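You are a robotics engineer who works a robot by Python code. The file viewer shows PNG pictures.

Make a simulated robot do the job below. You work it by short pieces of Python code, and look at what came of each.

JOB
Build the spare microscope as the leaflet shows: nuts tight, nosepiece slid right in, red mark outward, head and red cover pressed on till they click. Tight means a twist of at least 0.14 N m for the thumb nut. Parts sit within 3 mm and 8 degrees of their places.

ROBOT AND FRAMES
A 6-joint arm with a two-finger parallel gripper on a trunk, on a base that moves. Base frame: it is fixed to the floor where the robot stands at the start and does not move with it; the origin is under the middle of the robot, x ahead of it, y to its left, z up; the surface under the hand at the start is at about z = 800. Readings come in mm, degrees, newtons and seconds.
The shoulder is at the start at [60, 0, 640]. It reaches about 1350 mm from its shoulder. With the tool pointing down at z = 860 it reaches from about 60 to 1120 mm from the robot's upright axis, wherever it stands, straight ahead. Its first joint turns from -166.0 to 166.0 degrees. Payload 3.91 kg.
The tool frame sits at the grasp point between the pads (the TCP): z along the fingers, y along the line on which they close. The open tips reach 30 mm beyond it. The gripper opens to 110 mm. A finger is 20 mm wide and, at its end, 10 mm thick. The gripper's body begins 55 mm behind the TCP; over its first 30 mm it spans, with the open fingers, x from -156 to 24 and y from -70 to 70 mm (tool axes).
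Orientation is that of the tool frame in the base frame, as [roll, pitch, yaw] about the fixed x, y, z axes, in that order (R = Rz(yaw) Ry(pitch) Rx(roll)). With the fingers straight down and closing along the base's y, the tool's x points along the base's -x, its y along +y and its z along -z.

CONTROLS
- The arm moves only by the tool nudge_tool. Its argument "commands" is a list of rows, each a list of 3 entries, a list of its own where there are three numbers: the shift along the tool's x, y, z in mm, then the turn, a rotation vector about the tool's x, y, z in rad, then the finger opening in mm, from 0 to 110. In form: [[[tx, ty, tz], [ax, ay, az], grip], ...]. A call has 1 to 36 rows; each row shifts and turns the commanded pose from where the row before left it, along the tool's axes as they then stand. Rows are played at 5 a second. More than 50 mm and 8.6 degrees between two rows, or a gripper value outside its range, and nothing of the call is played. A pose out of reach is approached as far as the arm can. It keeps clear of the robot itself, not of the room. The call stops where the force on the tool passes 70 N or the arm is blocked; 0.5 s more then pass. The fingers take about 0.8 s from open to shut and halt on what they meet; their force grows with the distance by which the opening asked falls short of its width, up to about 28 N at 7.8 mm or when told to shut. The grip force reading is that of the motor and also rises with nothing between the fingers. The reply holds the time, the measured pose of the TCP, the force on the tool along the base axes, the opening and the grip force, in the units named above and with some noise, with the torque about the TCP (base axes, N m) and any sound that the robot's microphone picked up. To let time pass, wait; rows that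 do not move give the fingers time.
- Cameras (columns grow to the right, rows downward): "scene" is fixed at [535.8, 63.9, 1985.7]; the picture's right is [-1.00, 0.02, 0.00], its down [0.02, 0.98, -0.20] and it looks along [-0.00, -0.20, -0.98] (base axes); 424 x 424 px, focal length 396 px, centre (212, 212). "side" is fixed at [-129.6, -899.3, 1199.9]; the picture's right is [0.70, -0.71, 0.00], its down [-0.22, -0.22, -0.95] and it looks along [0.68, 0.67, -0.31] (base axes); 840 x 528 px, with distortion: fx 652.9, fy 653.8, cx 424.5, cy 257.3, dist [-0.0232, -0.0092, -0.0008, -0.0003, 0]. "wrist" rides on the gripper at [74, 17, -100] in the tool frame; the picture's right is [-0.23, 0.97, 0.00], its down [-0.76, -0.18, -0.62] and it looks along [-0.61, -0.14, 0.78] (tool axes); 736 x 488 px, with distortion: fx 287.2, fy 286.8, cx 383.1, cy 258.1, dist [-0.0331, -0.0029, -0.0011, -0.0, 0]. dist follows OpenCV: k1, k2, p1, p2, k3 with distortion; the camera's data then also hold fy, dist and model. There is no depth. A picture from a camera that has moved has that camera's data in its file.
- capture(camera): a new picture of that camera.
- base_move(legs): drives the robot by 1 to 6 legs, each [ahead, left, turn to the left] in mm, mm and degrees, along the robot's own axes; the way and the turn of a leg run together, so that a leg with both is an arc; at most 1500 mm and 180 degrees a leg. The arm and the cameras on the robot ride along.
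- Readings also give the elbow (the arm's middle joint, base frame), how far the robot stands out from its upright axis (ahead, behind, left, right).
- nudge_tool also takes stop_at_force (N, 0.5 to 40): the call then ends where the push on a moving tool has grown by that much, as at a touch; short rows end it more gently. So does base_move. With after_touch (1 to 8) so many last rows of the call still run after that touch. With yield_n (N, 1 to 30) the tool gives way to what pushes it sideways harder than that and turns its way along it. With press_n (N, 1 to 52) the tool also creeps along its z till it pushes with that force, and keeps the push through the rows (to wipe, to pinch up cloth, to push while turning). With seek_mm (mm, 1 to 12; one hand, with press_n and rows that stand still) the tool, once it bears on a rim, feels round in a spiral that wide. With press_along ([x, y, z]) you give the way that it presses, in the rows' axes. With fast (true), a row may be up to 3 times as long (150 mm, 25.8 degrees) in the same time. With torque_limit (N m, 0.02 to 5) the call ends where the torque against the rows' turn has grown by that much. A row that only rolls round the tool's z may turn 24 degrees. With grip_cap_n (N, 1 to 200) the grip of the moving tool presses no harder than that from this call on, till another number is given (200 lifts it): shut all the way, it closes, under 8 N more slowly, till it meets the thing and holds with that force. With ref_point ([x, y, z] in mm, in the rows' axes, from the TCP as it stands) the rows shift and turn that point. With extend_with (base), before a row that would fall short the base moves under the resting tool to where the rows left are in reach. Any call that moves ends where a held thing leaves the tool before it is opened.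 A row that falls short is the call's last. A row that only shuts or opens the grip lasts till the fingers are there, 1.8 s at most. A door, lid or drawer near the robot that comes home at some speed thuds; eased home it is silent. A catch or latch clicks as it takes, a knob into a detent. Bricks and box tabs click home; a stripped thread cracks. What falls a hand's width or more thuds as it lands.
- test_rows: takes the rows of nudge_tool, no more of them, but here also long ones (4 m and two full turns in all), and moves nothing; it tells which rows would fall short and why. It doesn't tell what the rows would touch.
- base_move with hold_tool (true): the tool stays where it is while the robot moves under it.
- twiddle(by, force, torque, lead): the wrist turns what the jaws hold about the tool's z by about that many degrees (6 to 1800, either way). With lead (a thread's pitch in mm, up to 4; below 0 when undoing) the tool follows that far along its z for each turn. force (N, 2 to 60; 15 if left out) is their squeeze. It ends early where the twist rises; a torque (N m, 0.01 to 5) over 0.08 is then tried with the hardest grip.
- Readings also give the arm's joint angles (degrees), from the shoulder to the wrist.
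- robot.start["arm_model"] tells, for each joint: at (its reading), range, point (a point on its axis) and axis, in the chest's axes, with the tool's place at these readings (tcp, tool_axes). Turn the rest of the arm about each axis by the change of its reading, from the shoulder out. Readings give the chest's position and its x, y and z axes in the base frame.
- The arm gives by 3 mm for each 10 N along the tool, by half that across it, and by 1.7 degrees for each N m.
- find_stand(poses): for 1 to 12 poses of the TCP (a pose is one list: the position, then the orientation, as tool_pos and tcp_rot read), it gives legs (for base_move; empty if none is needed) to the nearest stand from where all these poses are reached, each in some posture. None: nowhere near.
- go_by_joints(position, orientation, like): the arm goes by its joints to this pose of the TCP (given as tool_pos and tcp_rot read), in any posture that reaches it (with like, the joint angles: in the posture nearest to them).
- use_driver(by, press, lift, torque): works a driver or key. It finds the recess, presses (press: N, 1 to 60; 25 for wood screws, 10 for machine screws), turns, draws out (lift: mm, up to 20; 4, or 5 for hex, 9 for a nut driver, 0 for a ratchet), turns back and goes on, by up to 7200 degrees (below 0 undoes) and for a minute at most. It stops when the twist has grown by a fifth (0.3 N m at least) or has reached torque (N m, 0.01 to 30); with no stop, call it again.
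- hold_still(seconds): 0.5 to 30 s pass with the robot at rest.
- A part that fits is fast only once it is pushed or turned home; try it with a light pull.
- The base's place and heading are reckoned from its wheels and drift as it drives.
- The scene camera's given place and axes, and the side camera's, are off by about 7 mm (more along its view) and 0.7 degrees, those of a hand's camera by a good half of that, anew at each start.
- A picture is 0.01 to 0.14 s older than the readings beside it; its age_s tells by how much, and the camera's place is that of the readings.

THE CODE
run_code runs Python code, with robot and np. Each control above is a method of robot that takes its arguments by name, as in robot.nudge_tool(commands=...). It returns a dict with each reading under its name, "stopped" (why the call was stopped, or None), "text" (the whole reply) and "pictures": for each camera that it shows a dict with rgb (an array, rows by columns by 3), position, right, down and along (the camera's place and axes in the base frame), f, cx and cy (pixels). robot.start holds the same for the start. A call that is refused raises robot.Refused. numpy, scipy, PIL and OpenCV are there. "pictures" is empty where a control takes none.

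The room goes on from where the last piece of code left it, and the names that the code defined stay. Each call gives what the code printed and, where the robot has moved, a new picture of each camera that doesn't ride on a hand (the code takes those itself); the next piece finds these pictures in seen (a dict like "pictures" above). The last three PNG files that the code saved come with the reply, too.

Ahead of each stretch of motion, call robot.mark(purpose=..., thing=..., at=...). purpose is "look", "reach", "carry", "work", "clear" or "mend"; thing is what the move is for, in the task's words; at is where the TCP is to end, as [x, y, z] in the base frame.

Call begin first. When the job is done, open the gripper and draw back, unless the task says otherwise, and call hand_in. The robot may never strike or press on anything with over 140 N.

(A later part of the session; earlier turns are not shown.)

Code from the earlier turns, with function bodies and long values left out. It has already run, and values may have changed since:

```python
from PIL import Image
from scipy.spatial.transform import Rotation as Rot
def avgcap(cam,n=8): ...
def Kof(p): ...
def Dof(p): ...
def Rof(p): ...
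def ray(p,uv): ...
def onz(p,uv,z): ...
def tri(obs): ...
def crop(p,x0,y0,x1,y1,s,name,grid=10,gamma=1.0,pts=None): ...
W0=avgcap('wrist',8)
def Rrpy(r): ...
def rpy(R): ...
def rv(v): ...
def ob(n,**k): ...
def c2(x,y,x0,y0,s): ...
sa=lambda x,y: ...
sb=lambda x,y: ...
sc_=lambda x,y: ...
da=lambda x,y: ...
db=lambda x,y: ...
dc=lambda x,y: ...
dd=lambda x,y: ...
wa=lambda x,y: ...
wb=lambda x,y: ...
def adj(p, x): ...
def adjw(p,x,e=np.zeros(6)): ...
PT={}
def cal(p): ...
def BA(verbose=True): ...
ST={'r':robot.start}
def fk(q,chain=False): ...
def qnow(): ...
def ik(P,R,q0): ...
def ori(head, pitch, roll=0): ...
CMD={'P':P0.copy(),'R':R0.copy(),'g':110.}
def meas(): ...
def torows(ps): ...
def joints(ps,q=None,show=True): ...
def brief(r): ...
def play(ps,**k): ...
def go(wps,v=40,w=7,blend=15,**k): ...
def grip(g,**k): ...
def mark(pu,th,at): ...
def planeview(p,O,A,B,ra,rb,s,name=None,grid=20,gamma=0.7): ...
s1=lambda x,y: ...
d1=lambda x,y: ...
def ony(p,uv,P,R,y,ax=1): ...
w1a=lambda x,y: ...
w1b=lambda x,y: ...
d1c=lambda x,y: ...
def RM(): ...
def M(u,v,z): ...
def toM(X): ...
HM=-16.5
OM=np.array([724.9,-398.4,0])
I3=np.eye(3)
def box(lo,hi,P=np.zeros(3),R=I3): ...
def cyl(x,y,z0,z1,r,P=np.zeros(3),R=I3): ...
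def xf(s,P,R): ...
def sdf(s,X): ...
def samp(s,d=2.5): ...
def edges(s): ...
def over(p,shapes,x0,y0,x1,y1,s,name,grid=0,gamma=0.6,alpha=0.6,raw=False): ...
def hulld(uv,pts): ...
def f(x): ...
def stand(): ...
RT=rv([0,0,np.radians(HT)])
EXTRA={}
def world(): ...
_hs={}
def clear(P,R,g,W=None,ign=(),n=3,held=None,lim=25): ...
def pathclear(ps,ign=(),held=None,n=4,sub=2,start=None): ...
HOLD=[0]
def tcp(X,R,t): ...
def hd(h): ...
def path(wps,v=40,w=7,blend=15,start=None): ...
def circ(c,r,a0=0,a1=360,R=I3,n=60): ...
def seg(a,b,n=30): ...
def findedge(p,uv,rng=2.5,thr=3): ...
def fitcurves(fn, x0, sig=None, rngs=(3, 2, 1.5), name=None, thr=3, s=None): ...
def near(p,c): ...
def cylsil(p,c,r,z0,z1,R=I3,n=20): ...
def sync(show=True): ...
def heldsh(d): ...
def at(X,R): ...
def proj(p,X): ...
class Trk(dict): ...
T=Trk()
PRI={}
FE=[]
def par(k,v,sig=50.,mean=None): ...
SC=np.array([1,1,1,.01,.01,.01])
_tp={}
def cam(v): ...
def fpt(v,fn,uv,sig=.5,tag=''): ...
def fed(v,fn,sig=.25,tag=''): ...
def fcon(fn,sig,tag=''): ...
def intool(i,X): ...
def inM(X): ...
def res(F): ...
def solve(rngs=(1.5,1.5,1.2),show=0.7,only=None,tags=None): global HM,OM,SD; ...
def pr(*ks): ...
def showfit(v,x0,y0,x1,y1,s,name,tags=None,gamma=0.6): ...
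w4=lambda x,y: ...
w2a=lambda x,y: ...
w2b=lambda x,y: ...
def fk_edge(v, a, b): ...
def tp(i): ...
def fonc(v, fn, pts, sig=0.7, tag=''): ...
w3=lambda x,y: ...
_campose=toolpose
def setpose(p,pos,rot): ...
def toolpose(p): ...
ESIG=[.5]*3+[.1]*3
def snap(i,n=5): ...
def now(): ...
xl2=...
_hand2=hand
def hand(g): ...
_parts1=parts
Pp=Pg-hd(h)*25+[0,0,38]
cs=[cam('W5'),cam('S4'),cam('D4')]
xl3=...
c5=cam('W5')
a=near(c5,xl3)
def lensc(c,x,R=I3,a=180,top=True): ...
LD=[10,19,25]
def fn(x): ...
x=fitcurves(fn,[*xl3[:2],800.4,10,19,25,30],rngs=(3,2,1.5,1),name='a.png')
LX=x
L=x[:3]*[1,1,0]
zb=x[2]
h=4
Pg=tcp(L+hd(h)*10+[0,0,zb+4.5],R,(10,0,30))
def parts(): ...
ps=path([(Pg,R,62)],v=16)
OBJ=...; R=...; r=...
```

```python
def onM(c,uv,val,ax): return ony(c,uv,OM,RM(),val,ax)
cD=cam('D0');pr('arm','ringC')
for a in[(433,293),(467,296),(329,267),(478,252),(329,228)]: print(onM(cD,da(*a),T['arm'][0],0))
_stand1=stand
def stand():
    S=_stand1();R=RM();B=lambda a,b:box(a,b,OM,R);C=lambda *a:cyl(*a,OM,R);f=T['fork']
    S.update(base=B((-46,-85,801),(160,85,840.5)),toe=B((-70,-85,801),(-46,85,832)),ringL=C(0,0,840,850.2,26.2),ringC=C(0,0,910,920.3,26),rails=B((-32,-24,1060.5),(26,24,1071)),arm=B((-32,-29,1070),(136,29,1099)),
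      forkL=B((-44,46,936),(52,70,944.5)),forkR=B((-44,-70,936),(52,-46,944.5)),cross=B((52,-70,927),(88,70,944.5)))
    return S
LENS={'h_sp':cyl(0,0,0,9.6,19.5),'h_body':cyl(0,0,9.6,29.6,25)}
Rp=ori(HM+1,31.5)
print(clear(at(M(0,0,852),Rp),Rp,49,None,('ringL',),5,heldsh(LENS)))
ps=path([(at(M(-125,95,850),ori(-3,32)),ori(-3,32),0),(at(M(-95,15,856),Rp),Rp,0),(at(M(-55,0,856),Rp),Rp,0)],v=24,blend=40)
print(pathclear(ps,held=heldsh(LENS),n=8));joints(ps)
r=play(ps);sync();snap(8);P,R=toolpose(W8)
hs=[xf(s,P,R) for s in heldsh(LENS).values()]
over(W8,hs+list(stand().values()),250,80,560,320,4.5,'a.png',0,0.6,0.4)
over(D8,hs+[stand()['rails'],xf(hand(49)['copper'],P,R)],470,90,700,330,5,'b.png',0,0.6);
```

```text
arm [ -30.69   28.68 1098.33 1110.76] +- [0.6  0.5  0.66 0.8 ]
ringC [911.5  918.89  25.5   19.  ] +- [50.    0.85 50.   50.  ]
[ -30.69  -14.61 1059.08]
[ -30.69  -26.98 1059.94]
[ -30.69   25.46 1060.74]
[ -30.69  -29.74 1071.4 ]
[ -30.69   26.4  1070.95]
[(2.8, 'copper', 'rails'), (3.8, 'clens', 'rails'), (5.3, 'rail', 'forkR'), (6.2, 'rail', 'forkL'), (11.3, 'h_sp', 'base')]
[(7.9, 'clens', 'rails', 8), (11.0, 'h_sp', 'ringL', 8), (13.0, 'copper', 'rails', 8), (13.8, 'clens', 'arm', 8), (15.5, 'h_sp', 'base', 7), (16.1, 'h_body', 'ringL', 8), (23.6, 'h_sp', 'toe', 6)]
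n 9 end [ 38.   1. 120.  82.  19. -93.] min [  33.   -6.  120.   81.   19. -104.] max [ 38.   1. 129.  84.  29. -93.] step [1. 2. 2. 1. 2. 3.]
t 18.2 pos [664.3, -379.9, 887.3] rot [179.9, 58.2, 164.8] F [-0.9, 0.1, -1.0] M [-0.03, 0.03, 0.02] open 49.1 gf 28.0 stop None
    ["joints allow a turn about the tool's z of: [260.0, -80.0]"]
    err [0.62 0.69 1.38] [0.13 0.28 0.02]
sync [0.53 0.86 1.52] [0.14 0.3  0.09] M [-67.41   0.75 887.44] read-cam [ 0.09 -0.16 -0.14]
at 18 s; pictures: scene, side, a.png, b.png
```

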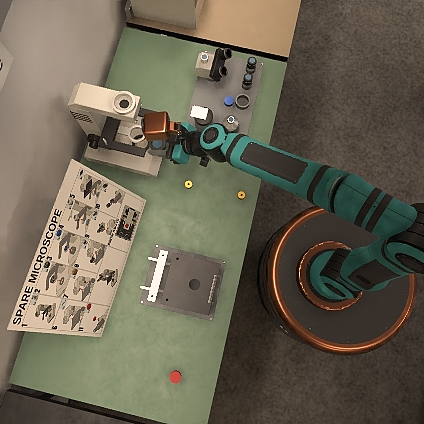

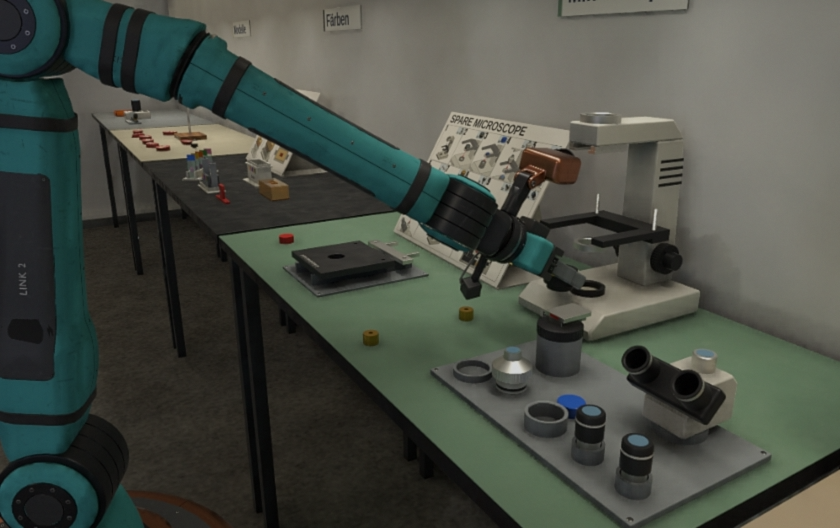

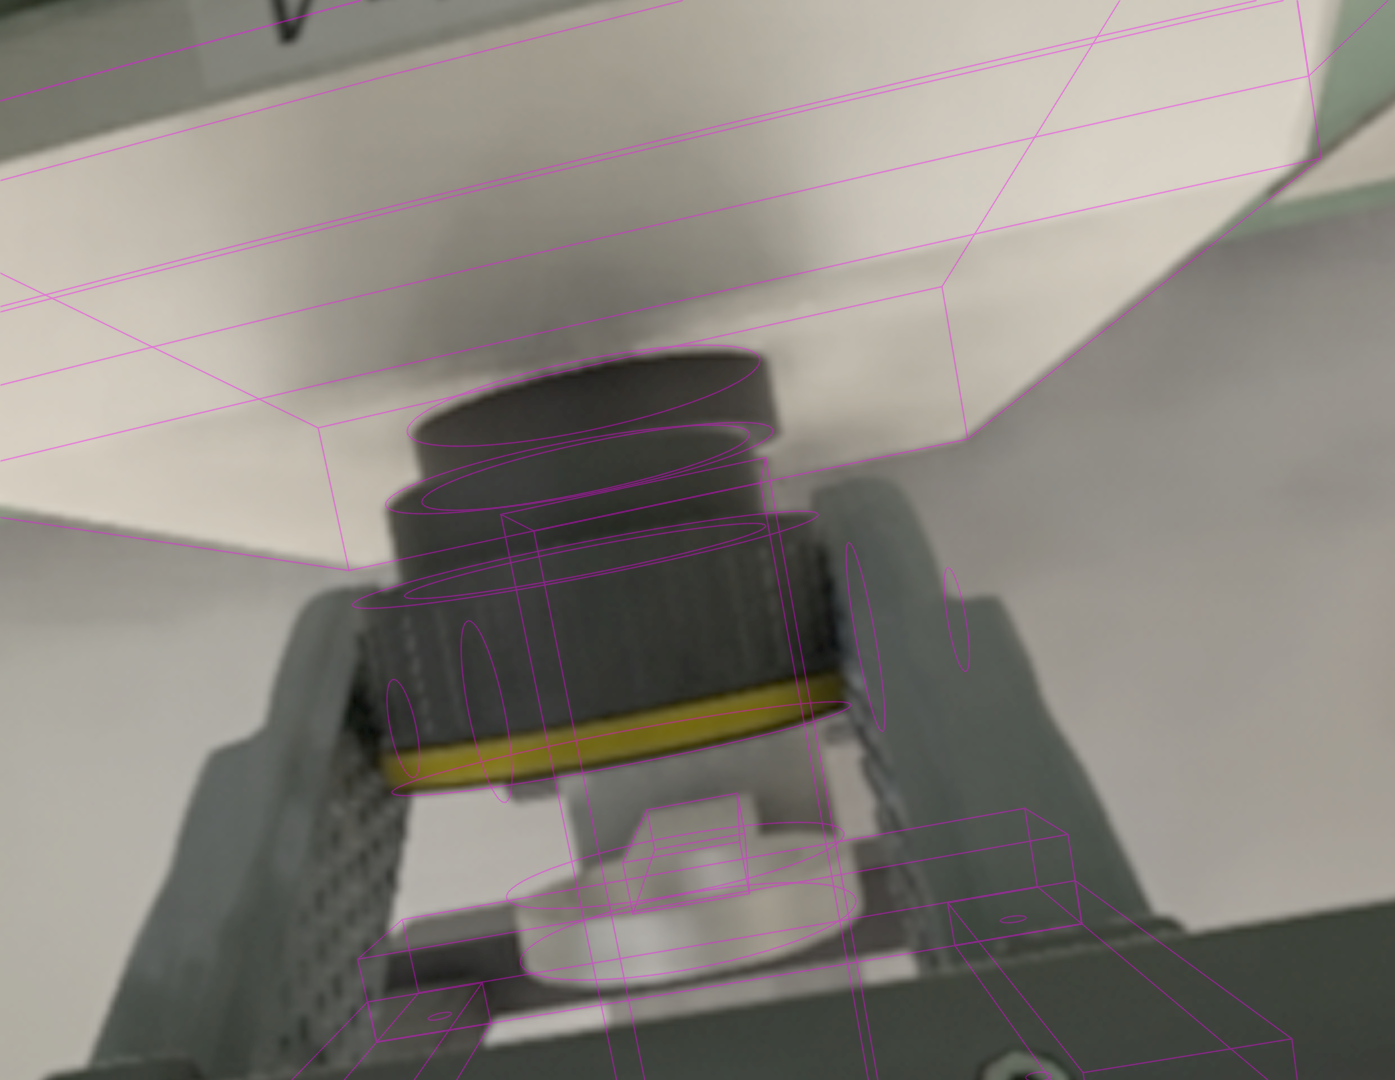

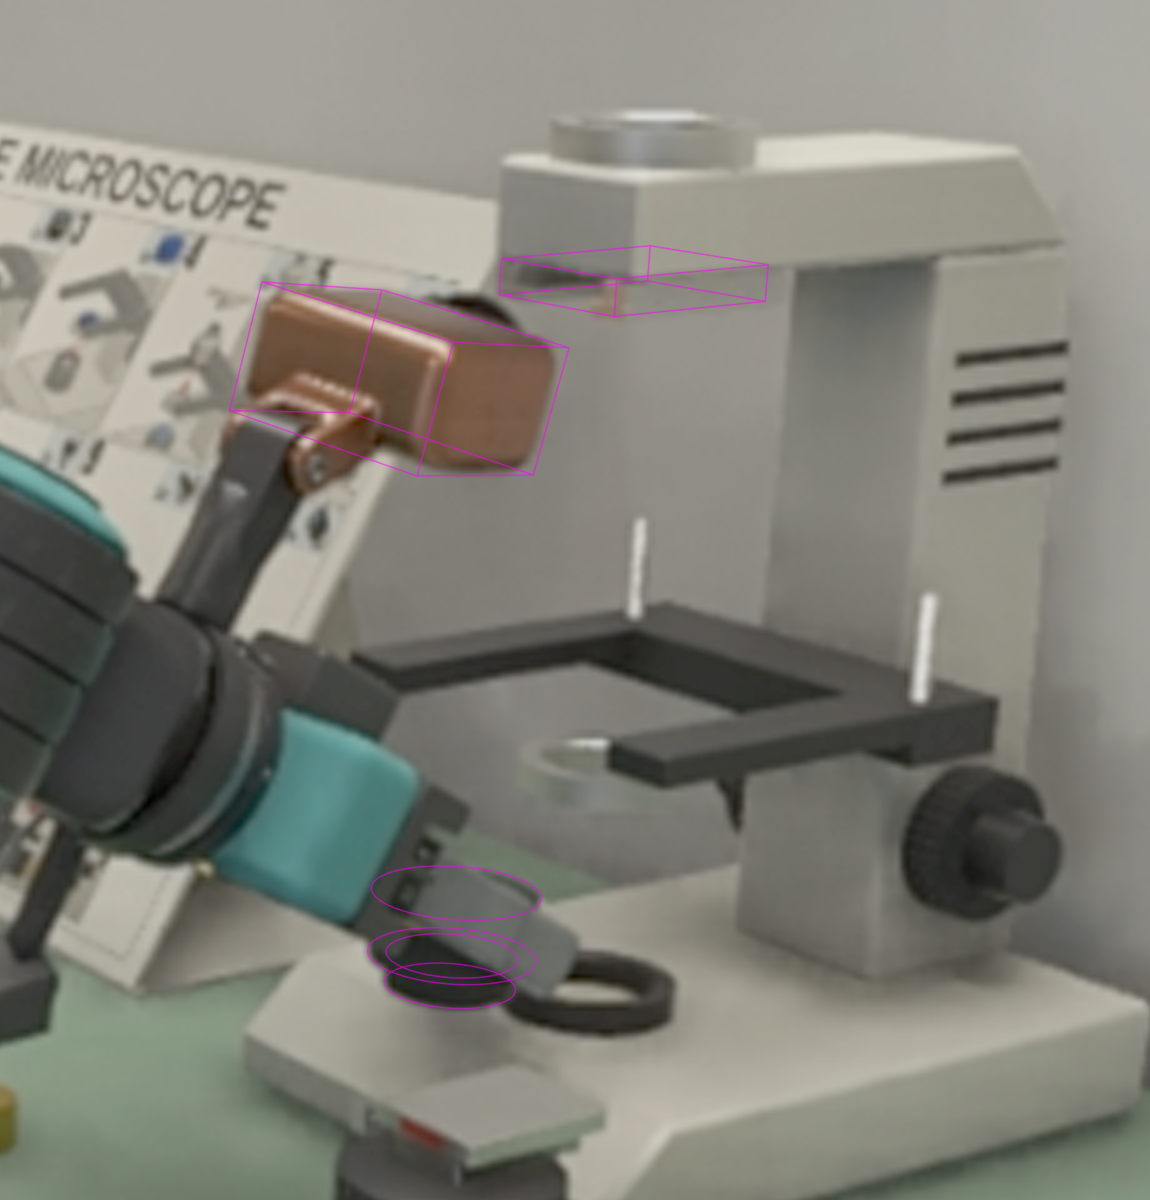

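```python
def sil_(v,c,r,z0,z1,k,R=I3): return cylsil(cam(v),c,r,z0,z1,R)[k][1]
def add_ringL(v):
    a=near(cam(v),OM)-HM
    fed(v,lambda:inM(circ((0,0,T['ringL'][0]),T['ringL'][2],a-85,a+85)),tag='ringL')
    for k in(0,1): fed(v,lambda k=k:sil_(v,inM((0,0,0)),T['ringL'][2],842,848,k),tag='ringL')
def add_toe(v,a=-70,b=70): fed(v,lambda:inM(seg((T['toe'][0],a,T['toe'][1]),(T['toe'][0],b,T['toe'][1]))),.2,tag='toe')
add_ringL('W8');add_toe('W8');add_toe('W5')
for k in(0,1): fed('W5',lambda k=k:sil_('W5',inM((0,0,0)),T['ringL'][2],842,848,k),tag='ringL')
T['ringC'][:3]=[910.5,920.3,26]
fed('W8',lambda:inM(circ((0,0,T['ringC'][1]),T['ringC'][2],95,265)),tag='ringC')
for k in(0,1): fed('W8',lambda k=k:sil_('W8',inM((0,0,0)),T['ringC'][2],914,919,k),tag='ringC')
a=near(cam('W2'),OM)-HM;fed('W2',lambda a=a:inM(circ((0,0,T['ringC'][1]),T['ringC'][2],a-80,a+85)),tag='ringC')
par('lens5',LX[:3]);par('ldim',[9.5,19.5,25.3,29.3]);par('lensh',OBJ['t'],[1,.1,1])
def lensfe(v,X,R,a,tag,full=True):
    fed(v,lambda:circ(X(),T['ldim'][1],a-80,a+80,R()),tag=tag) if full else None
    fed(v,lambda:circ(X()+R()[:,2]*T['ldim'][2],25.2,a-70,a+70,R()),tag=tag)
    for k in(0,1): fed(v,lambda k=k:sil_(v,X(),T['ldim'][1],2,7,k,R()),tag=tag)
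lensfe('W5',lambda:T['lens5'],lambda:I3,near(cam('W5'),LX[:3]),'l5');lensfe('D4',lambda:T['lens5'],lambda:I3,near(cam('D4'),LX[:3]),'l5')
RO=OBJ['R'].copy()
lensfe('W7',lambda:intool(7,T['lensh']),lambda:tp(7)[1]@RO,180,'lh');lensfe('W8',lambda:intool(8,T['lensh']),lambda:tp(8)[1]@RO,180,'lh',False)
for i in(7,8): fed(f'D{i}',lambda i=i:circ(intool(i,T['lensh']),T['ldim'][1],140,280,I3),tag='lh')
solve((2.5,2,1.5,1.2));pr('cW','M','ringL','ringC','e5','e8','lensh','ldim','lens5','ztray')
print(toM(intool(8,T['lensh'])))
Image.fromarray(np.hstack([showfit('W8',310,130,470,310,4.5,None),showfit('D8',530,240,610,330,9,None)])).save('a.png')
```

```text
[('D0', 'ringC', 1.5), ('D0', 'u_fr', 1.5), ('D0', 'u_fl', 1.6), ('D0', 'u_br', 1.6), ('D0', 'tip', 1.7), ('W0', 'tip', 1.3), ('W2', 'tip', 1.8), ('W4', 'tip', 1.4), (None, 'cupA3', 4.5)]
cW [ 1.71 -0.57 -2.35 -0.34 -0.88 -0.05] +- [0.24 0.18 0.42 0.08 0.11 0.08]
M [ 729.24 -399.03  -16.12] +- [0.53 0.31 0.1 ]
ringL [840.35 849.89  26.5   20.22] +- [0.34 0.35 0.07 0.41]
ringC [911.5  921.14  26.13  19.  ] +- [50.    0.34  0.09 50.  ]
e5 [-0.6   0.09  0.77  0.    0.03 -0.06] +- [0.37 0.35 0.27 0.08 0.1  0.09]
e8 [-0.39 -0.29 -0.41 -0.01 -0.02 -0.02] +- [0.31 0.28 0.24 0.08 0.1  0.1 ]
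lensh [18.63  0.   26.59] +- [0.27 0.08 0.52]
ldim [ 9.5  19.74 25.46 29.3 ] +- [50.    0.07  0.1  50.  ]
lens5 [ 642.99 -229.9   801.21] +- [0.68 0.36 0.41]
ztray [807.77] +- [0.45]
[-55.35   0.36 857.19]
at 18 s; pictures: a.png
```

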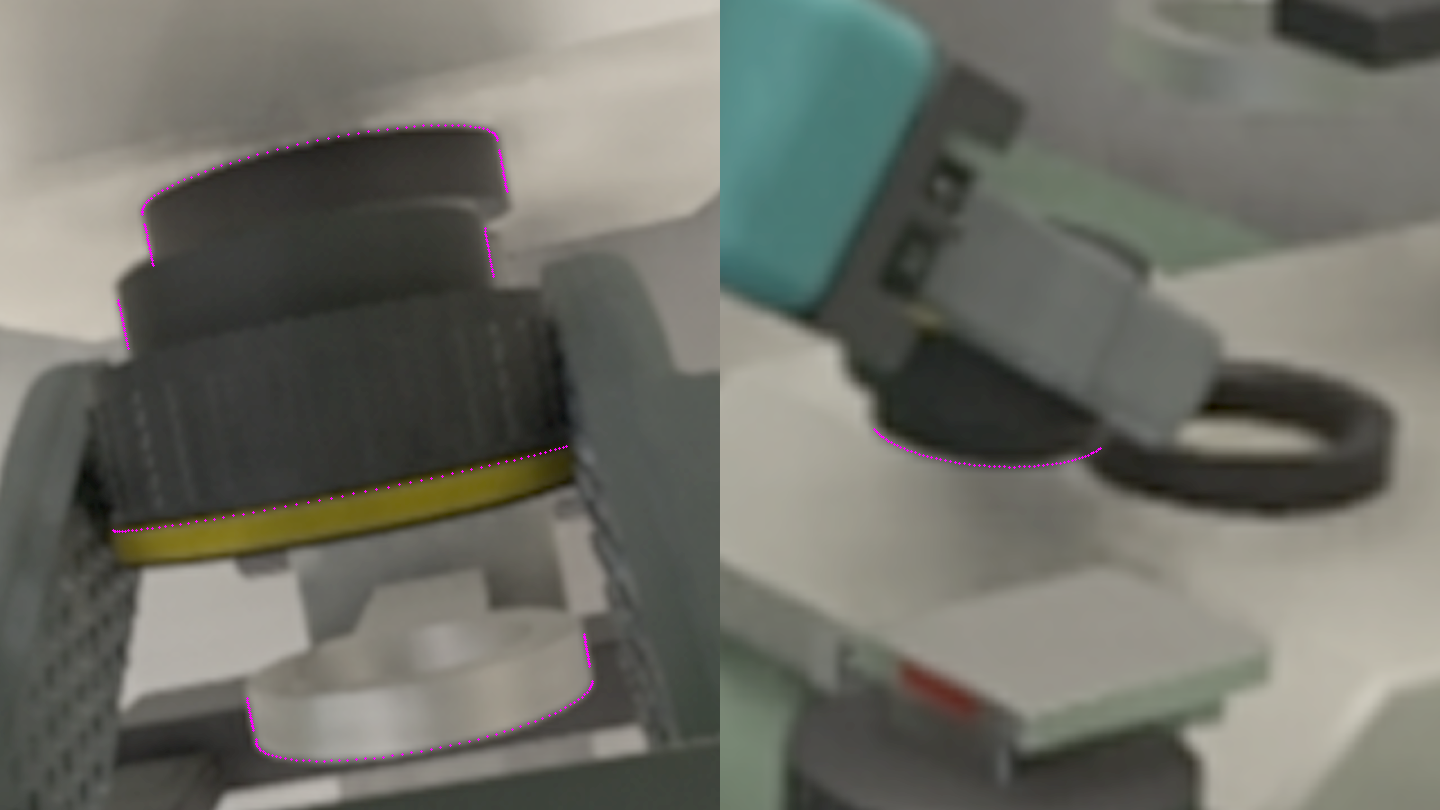

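```python
OBJ['t']=T['lensh'].copy();CMD['P'],CMD['R']=tp(8)
Rp=ori(HM+1,30.7)
ps=path([(at(M(-42,0,852.3),Rp),Rp,0),(at(M(0,0,852),Rp),Rp,0)],v=8,blend=6);print(pathclear(ps,held=heldsh(LENS),n=6))
r=play(ps,stop_at_force=4);sync();snap(9);add_ringL('W9');add_toe('W9')
solve((2,1.5),only=['e9'],tags=('ringL','toe'));pr('e9');print(toM(intool(9,T['lensh'])))
P,R=tp(9);hs=[xf(s,P,R) for s in heldsh(LENS).values()]
Image.fromarray(np.hstack([showfit('W9',300,120,470,300,4.5,None),over(D9,hs,550,240,630,330,9,None,alpha=.3)])).save('a.png')
crop(D9,520,110,640,200,8,'b.png',0,0.6);
```

```text
[(1.4, 'h_sp', 'ringL', 7), (3.5, 'clens', 'rails', 3), (3.9, 'copper', 'rails', 8), (6.6, 'rail', 'forkR', 8), (7.5, 'tip+', 'ringL', 6), (7.5, 'tip-', 'ringL', 6)]
t 21.1 pos [718.4, -397.2, 881.6] rot [180.0, 59.2, 164.8] F [0.9, 0.4, -0.2] M [-0.02, 0.0, -0.01] open 49.1 gf 28.0 stop None
    ["joints allow a turn about the tool's z of: [270.0, -80.0]"]
    err [ 2.05 -1.65  0.  ] [ 0.03  0.1  -0.08]
sync [ 2.3  -1.81  0.19] [0.08 0.11 0.05] M [-10.64  -1.34 881.78] read-cam [-0.25  0.16 -0.18]
[]
e9 [ 1.07  0.09 -0.41 -0.02  0.1   0.04] +- [0.13 0.08 0.1  0.1  0.1  0.1 ]
[  3.62  -0.69 851.74]
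at 21 s; pictures: scene, side, a.png, b.png
```

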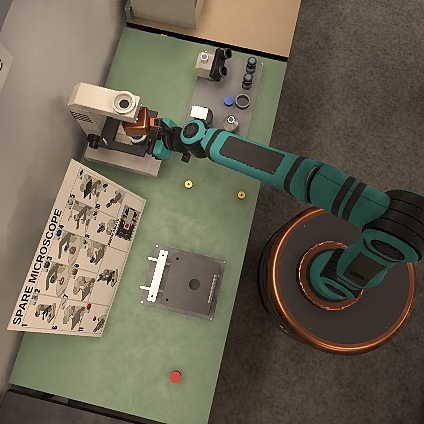

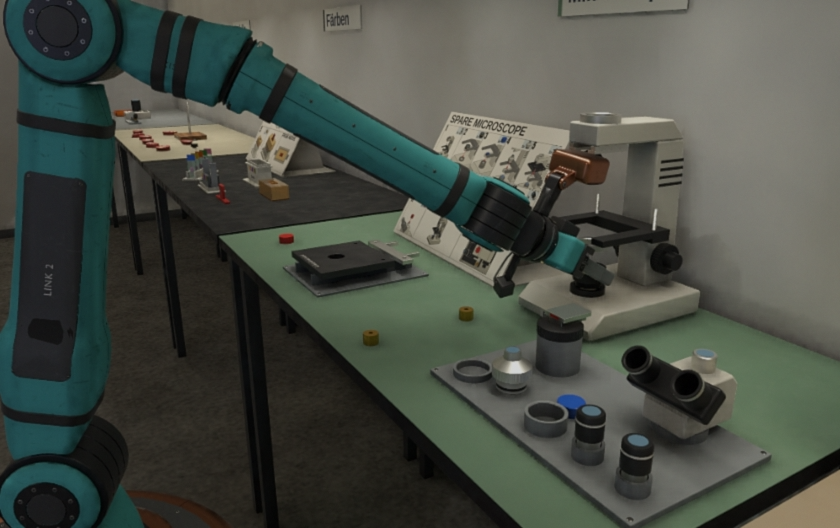

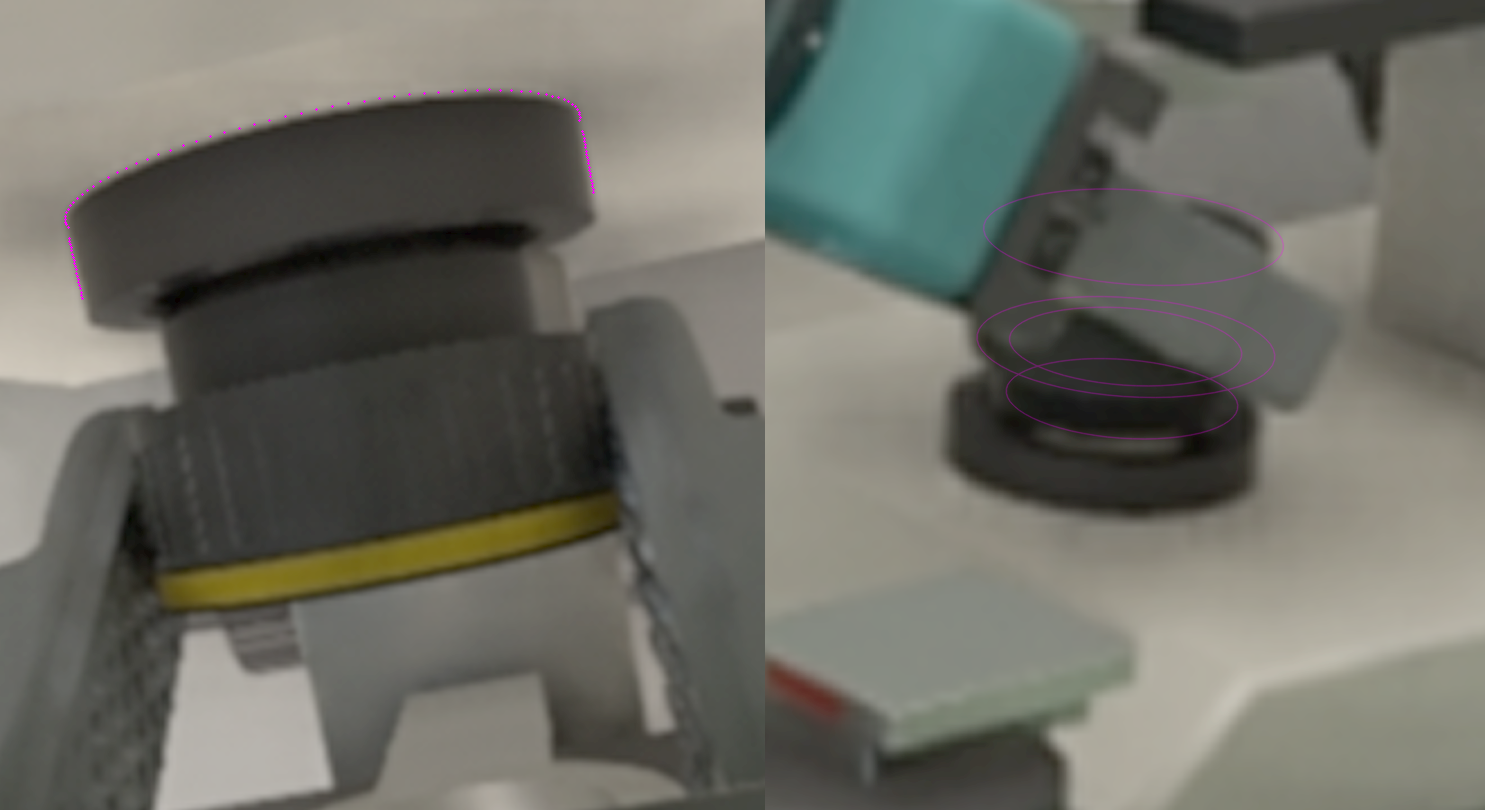

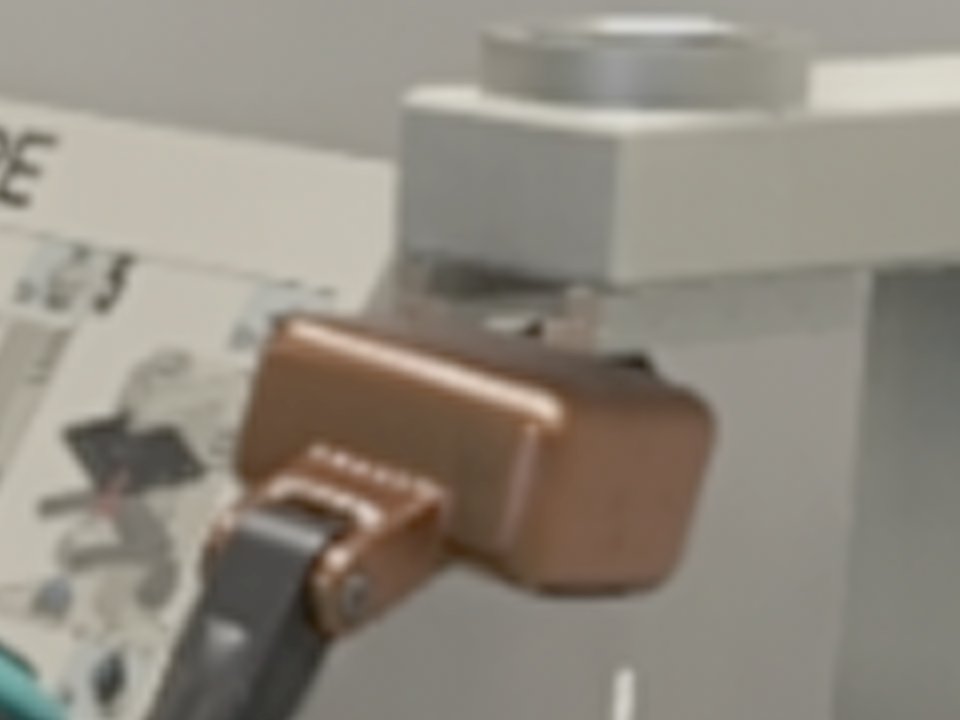

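```python
FE[:]=[F for F in FE if not(F['tag']=='toe' and F['v']=='W9')]
ESIG=[.9]*3+[.12]*3
for k in T:
    if k[0]=='e' and k[1:].isdigit(): PRI[k]=(np.zeros(6),np.array(ESIG))
T['e9'][:]=[-1,.7,0,0,0,0]
lensfe('W9',lambda:intool(9,T['lensh']),lambda:tp(9)[1]@RO,180,'lh',False)
for k in(0,1): fed('D9',lambda k=k:sil_('D9',intool(9,T['lensh']),T['ldim'][1],2,6,k),.5,tag='lh')
def add_ringC(v,arc=True):
    a=near(cam(v),OM)-HM
    if arc: fed(v,lambda:inM(circ((0,0,T['ringC'][1]),T['ringC'][2],a-85,a+85)),tag='ringC')
    for k in(0,1): fed(v,lambda k=k:sil_(v,inM((0,0,0)),T['ringC'][2],913,919,k),tag='ringC')
# hinge screw of the copper box: a sharp mark of the hand in the side camera
ims=[]
for i in(1,2,3,4,5,7,8,9):
    u,v=proj(cam(f'D{i}'),intool(i,(-86,-12,-122.5)))[0].round().astype(int);print(i,u,v);ims.append(crop(globals()[f'D{i}'],u-10,v-10,u+11,v+11,16,None,5,0.6))
Image.fromarray(np.vstack([np.hstack(ims[:4]),np.hstack(ims[4:])])).save('b.png')
solve((2,1.5,1.2));pr('cW','M','e0','e1','e2','e3','e4','e5','e8','e9','lensh');print(toM(intool(8,T['lensh'])),toM(intool(9,T['lensh'])))
Image.fromarray(np.hstack([showfit('W9',300,120,470,300,4.5,None),showfit('D9',550,240,630,330,9,None)])).save('a.png')
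```

```text
1 575 134
2 560 244
3 578 271
4 504 170
5 437 190
7 450 196
8 533 183
9 564 184
[('D0', 'ringC', 1.5), ('D0', 'u_fr', 1.5), ('D0', 'u_fl', 1.6), ('D0', 'u_br', 1.6), ('D0', 'tip', 1.5), ('W0', 'tip', 1.2), ('W2', 'tip', 1.7), ('W4', 'tip', 1.4), ('S0', 'fork', 0.7), (None, 'cupA3', 4.2), ('D9', 'lh', 0.9)]
cW [ 1.5  -0.66 -2.04 -0.36 -0.79 -0.08] +- [0.26 0.21 0.45 0.09 0.12 0.09]
M [ 729.27 -399.12  -16.1 ] +- [0.65 0.4  0.11]
e0 [ 1.46 -0.26  0.55  0.08 -0.11  0.08] +- [0.6  0.58 0.62 0.1  0.1  0.09]
e1 [ 0.38 -0.37  0.06 -0.04  0.   -0.  ] +- [0.41 0.4  0.38 0.08 0.09 0.08]
e2 [ 0.13  0.31 -0.2   0.02  0.01 -0.05] +- [0.42 0.38 0.35 0.08 0.09 0.08]
e3 [-0.45  0.63 -0.09  0.02  0.01 -0.01] +- [0.67 0.57 0.41 0.12 0.12 0.12]
e4 [-0.1  -0.02 -0.23  0.02  0.06  0.02] +- [0.39 0.38 0.34 0.07 0.1  0.11]
e5 [-0.78 -0.28  0.87  0.02  0.03 -0.06] +- [0.5  0.5  0.39 0.09 0.12 0.11]
e8 [-0.62 -0.32 -0.42 -0.01 -0.03 -0.01] +- [0.43 0.38 0.34 0.08 0.11 0.11]
e9 [-0.54  0.67 -0.35  0.   -0.    0.  ] +- [0.48 0.4  0.37 0.12 0.12 0.12]
lensh [18.83  0.   26.34] +- [0.26 0.08 0.52]
[-55.93   0.36 857.14] [  1.57  -0.49 851.77]
at 21 s; pictures: b.png, a.png
```

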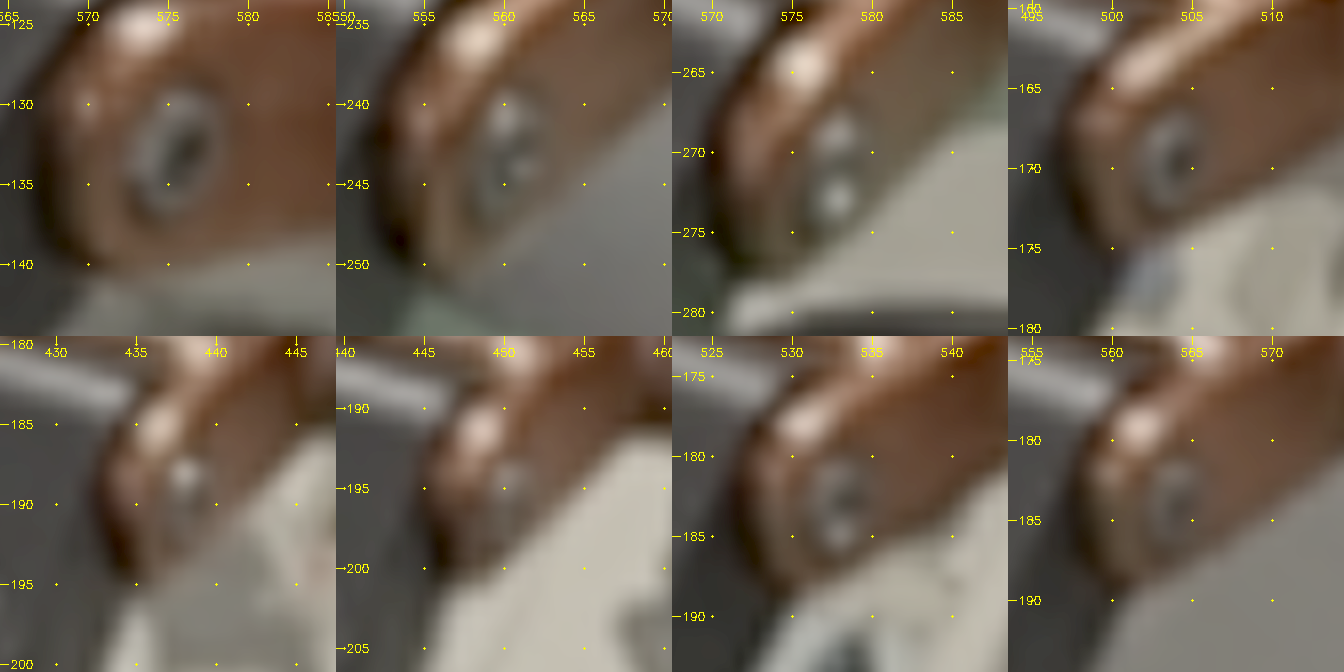

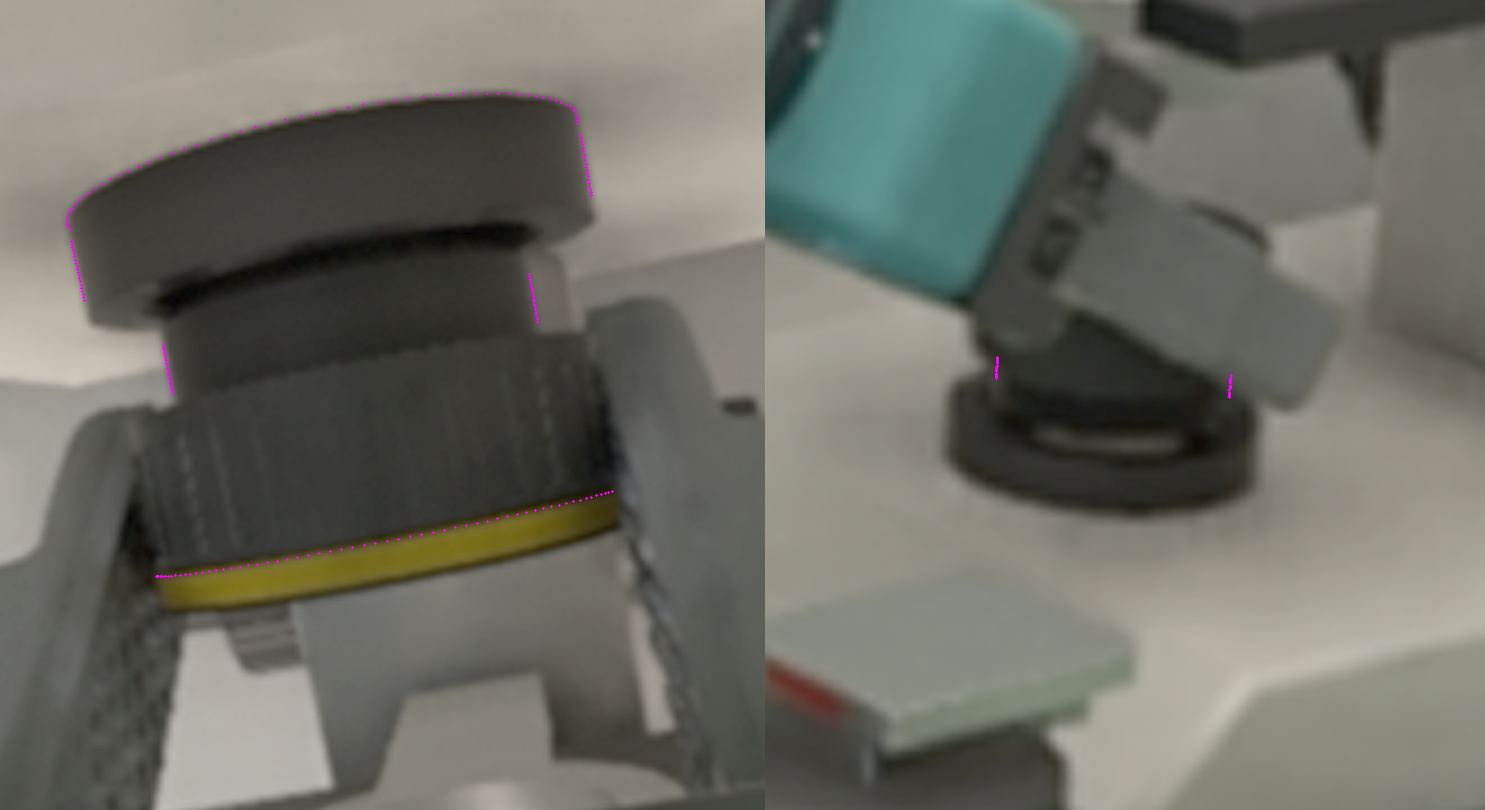

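```python
OBJ['t']=T['lensh'].copy();CMD['P'],CMD['R']=tp(9)
Rp=ori(HM+1,31.8)
r=go([(at(M(0.2,0,850.8),Rp),Rp,0),(at(M(0.2,0,841),Rp),Rp,0)],v=2,w=1,blend=1,stop_at_force=5)
P,R=now();print(toM(P+R@OBJ['t']));snap(10,3)
Image.fromarray(np.hstack([crop(W10,300,120,470,300,4.5,None,0,0.6),crop(D10,550,240,630,330,9,None,0,0.6)])).save('a.png')
```

```text
t 23.3 pos [717.9, -398.7, 874.0] rot [179.8, 58.7, 164.7] F [-0.1, 0.6, -1.0] M [0.01, 0.02, 0.03] open 49.1 gf 27.9 stop stopped in row 8: the force on the tool changed by as much as was asked; the commanded pose now lies on the row's line, as far along as the tool got
    ["joints allow a turn about the tool's z of: [260.0, -80.0]", "stopped in row 8: the force on the tool changed by as much as was asked; the commanded pose now lies on the row's line, as far along as the tool got"]
    err [ 0.48 -2.77  3.12] [-0.03 -0.51 -0.03]
[  1.19  -1.9  844.8 ]
at 23 s; pictures: scene, side, a.png
```

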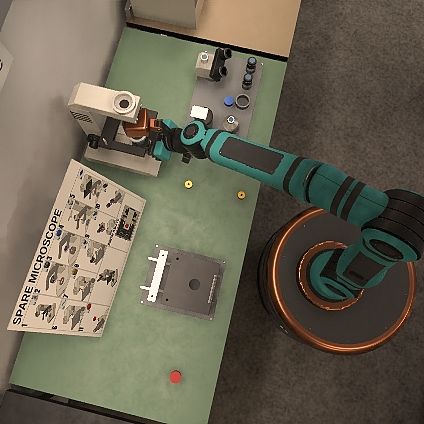

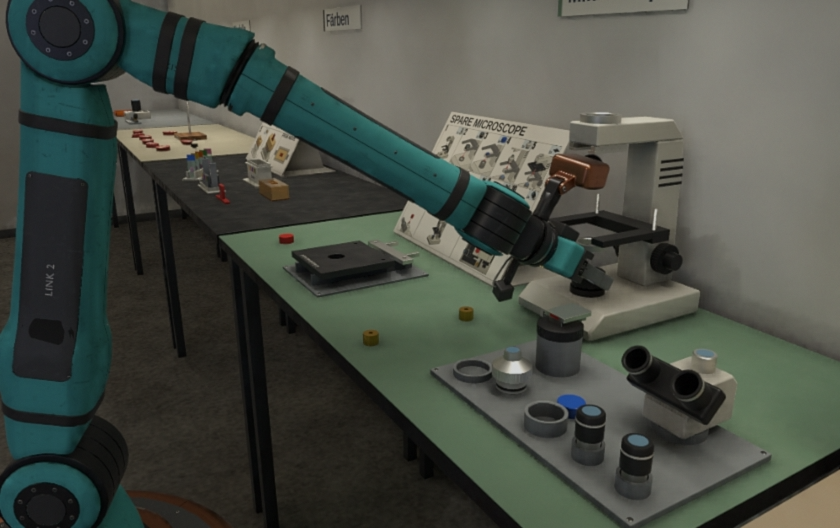

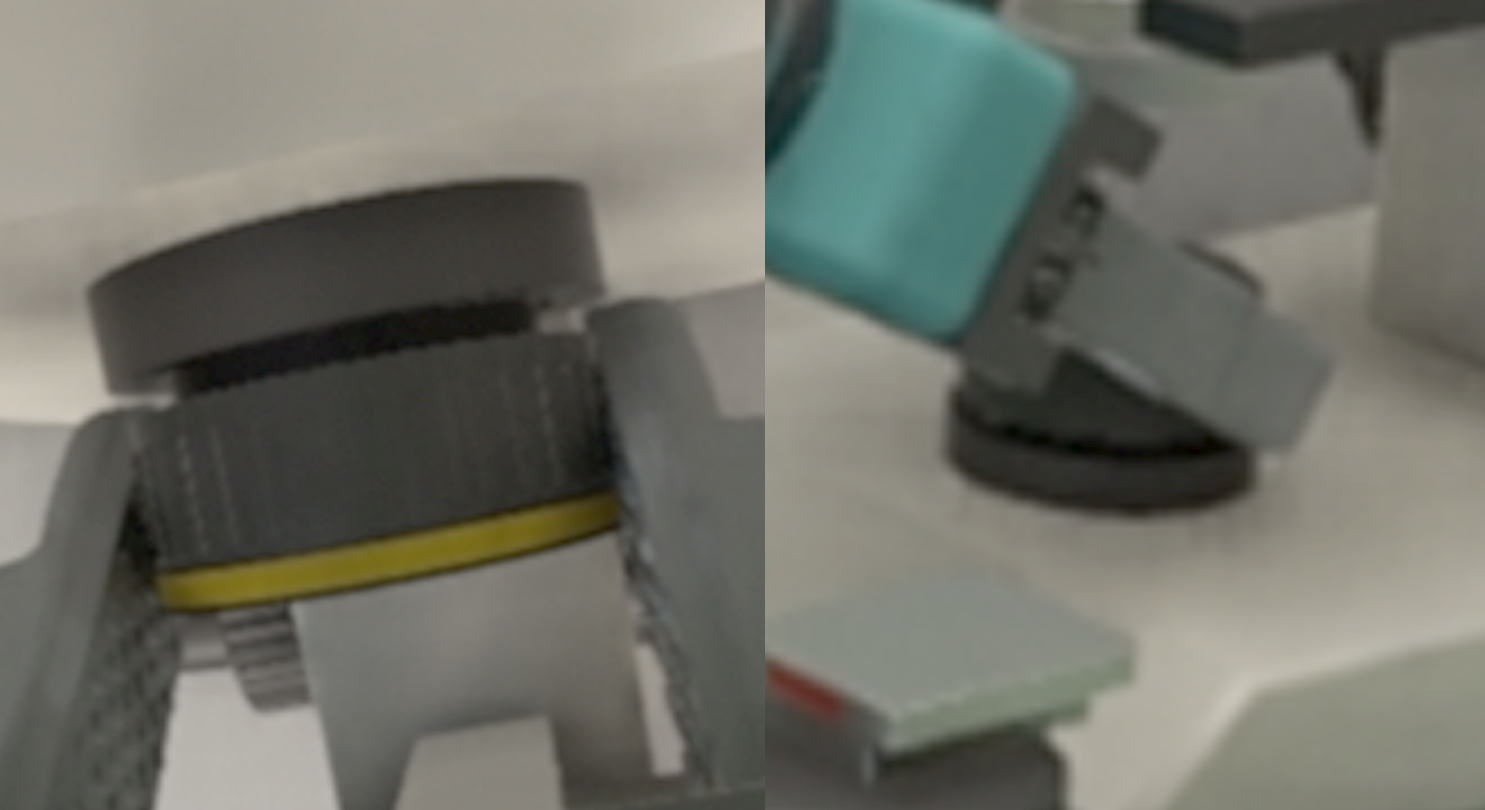

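```python
HOLD[0]=0
Pq=CMD['P']+RM()@[-120,-20,52]
mark('clear','field lens',Pq)
r=grip(64)
EXTRA['lensM']=cyl(*OM[:2],850,870,25)
ps=path([(CMD['P']+RM()@[-75,0,4],None,64),(Pq,ori(HM,36),56)],v=26,blend=24);print(pathclear(ps,n=6))
r=play(ps);sync();snap(11)
add_ringL('W11');add_toe('W11');add_ringC('W11',False)
par('lensM',[*OM[:2],870.2])
for v in('W11','D11'):
    a=near(cam(v),OM)
    fed(v,lambda a=a:circ(T['lensM'],T['lens0'][3],a+90,a+270),tag='lM');fed(v,lambda:circ(T['lensM'],T['lens0'][4]),.4,tag='lM')
    for k in(0,1): fed(v,lambda k=k,v=v:sil_(v,T['lensM'],T['lens0'][3],-17,-5,k),tag='lM')
solve((3,2,1.5,1.2));pr('M','e11','ringL');print(toM(T['lensM']))
Image.fromarray(np.hstack([showfit('W11',330,90,500,270,4.5,None),showfit('D11',550,230,630,320,9,None)])).save('a.png')
```

```text
t 23.8 pos [717.8, -398.5, 873.5] rot [179.7, 58.7, 164.5] F [-0.4, 0.2, 0.5] M [0.0, 0.01, -0.01] open 64.2 gf 0.1 stop None
    ['mean force: [0.12, -0.11, -0.45]', "joints allow a turn about the tool's z of: [260.0, -80.0]"]
    err [-0.1  0.2 -0.5] [ 0.05 -0.01 -0.11]
[(3.4, 'tip+', 'ringL', 0), (4.5, 'tip+', 'lensM', 0), (8.2, 'tip-', 'ringL', 0), (8.3, 'fin+', 'lensM', 0), (9.2, 'tip-', 'lensM', 1), (9.4, 'clens', 'rails', 2)]
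t 26.0 pos [598.1, -381.2, 926.0] rot [-179.5, 53.8, 164.4] F [-0.3, -0.7, -0.1] M [0.01, 0.02, 0.0] open 55.9 gf 0.1 stop None
    ["joints allow a turn about the tool's z of: [240.0, -100.0]"]
    err [ 1.04  3.44 -0.  ] [-0.23  0.27  0.09]
sync [0.91 3.82 0.53] [-0.19  0.26  0.23] M [-131.22  -18.82  926.53] read-cam [ 0.13 -0.38 -0.53]
[('D0', 'ringC', 1.5), ('D0', 'u_fr', 1.5), ('D0', 'u_fl', 1.6), ('D0', 'u_br', 1.6), ('D0', 'tip', 1.5), ('W0', 'tip', 1.2), ('W2', 'tip', 1.7), ('W4', 'tip', 1.3), ('S0', 'fork', 0.7), (None, 'cupA3', 4.1), ('D9', 'lh', 0.9)]
M [ 729.28 -399.21  -16.1 ] +- [0.63 0.38 0.1 ]
e11 [-0.79  0.78  0.52  0.01  0.01  0.02] +- [0.48 0.37 0.38 0.09 0.11 0.11]
ringL [840.16 849.6   26.53  19.93] +- [0.42 0.43 0.07 0.41]
[  0.11  -0.37 869.63]
at 26 s; pictures: scene, side, a.png
```

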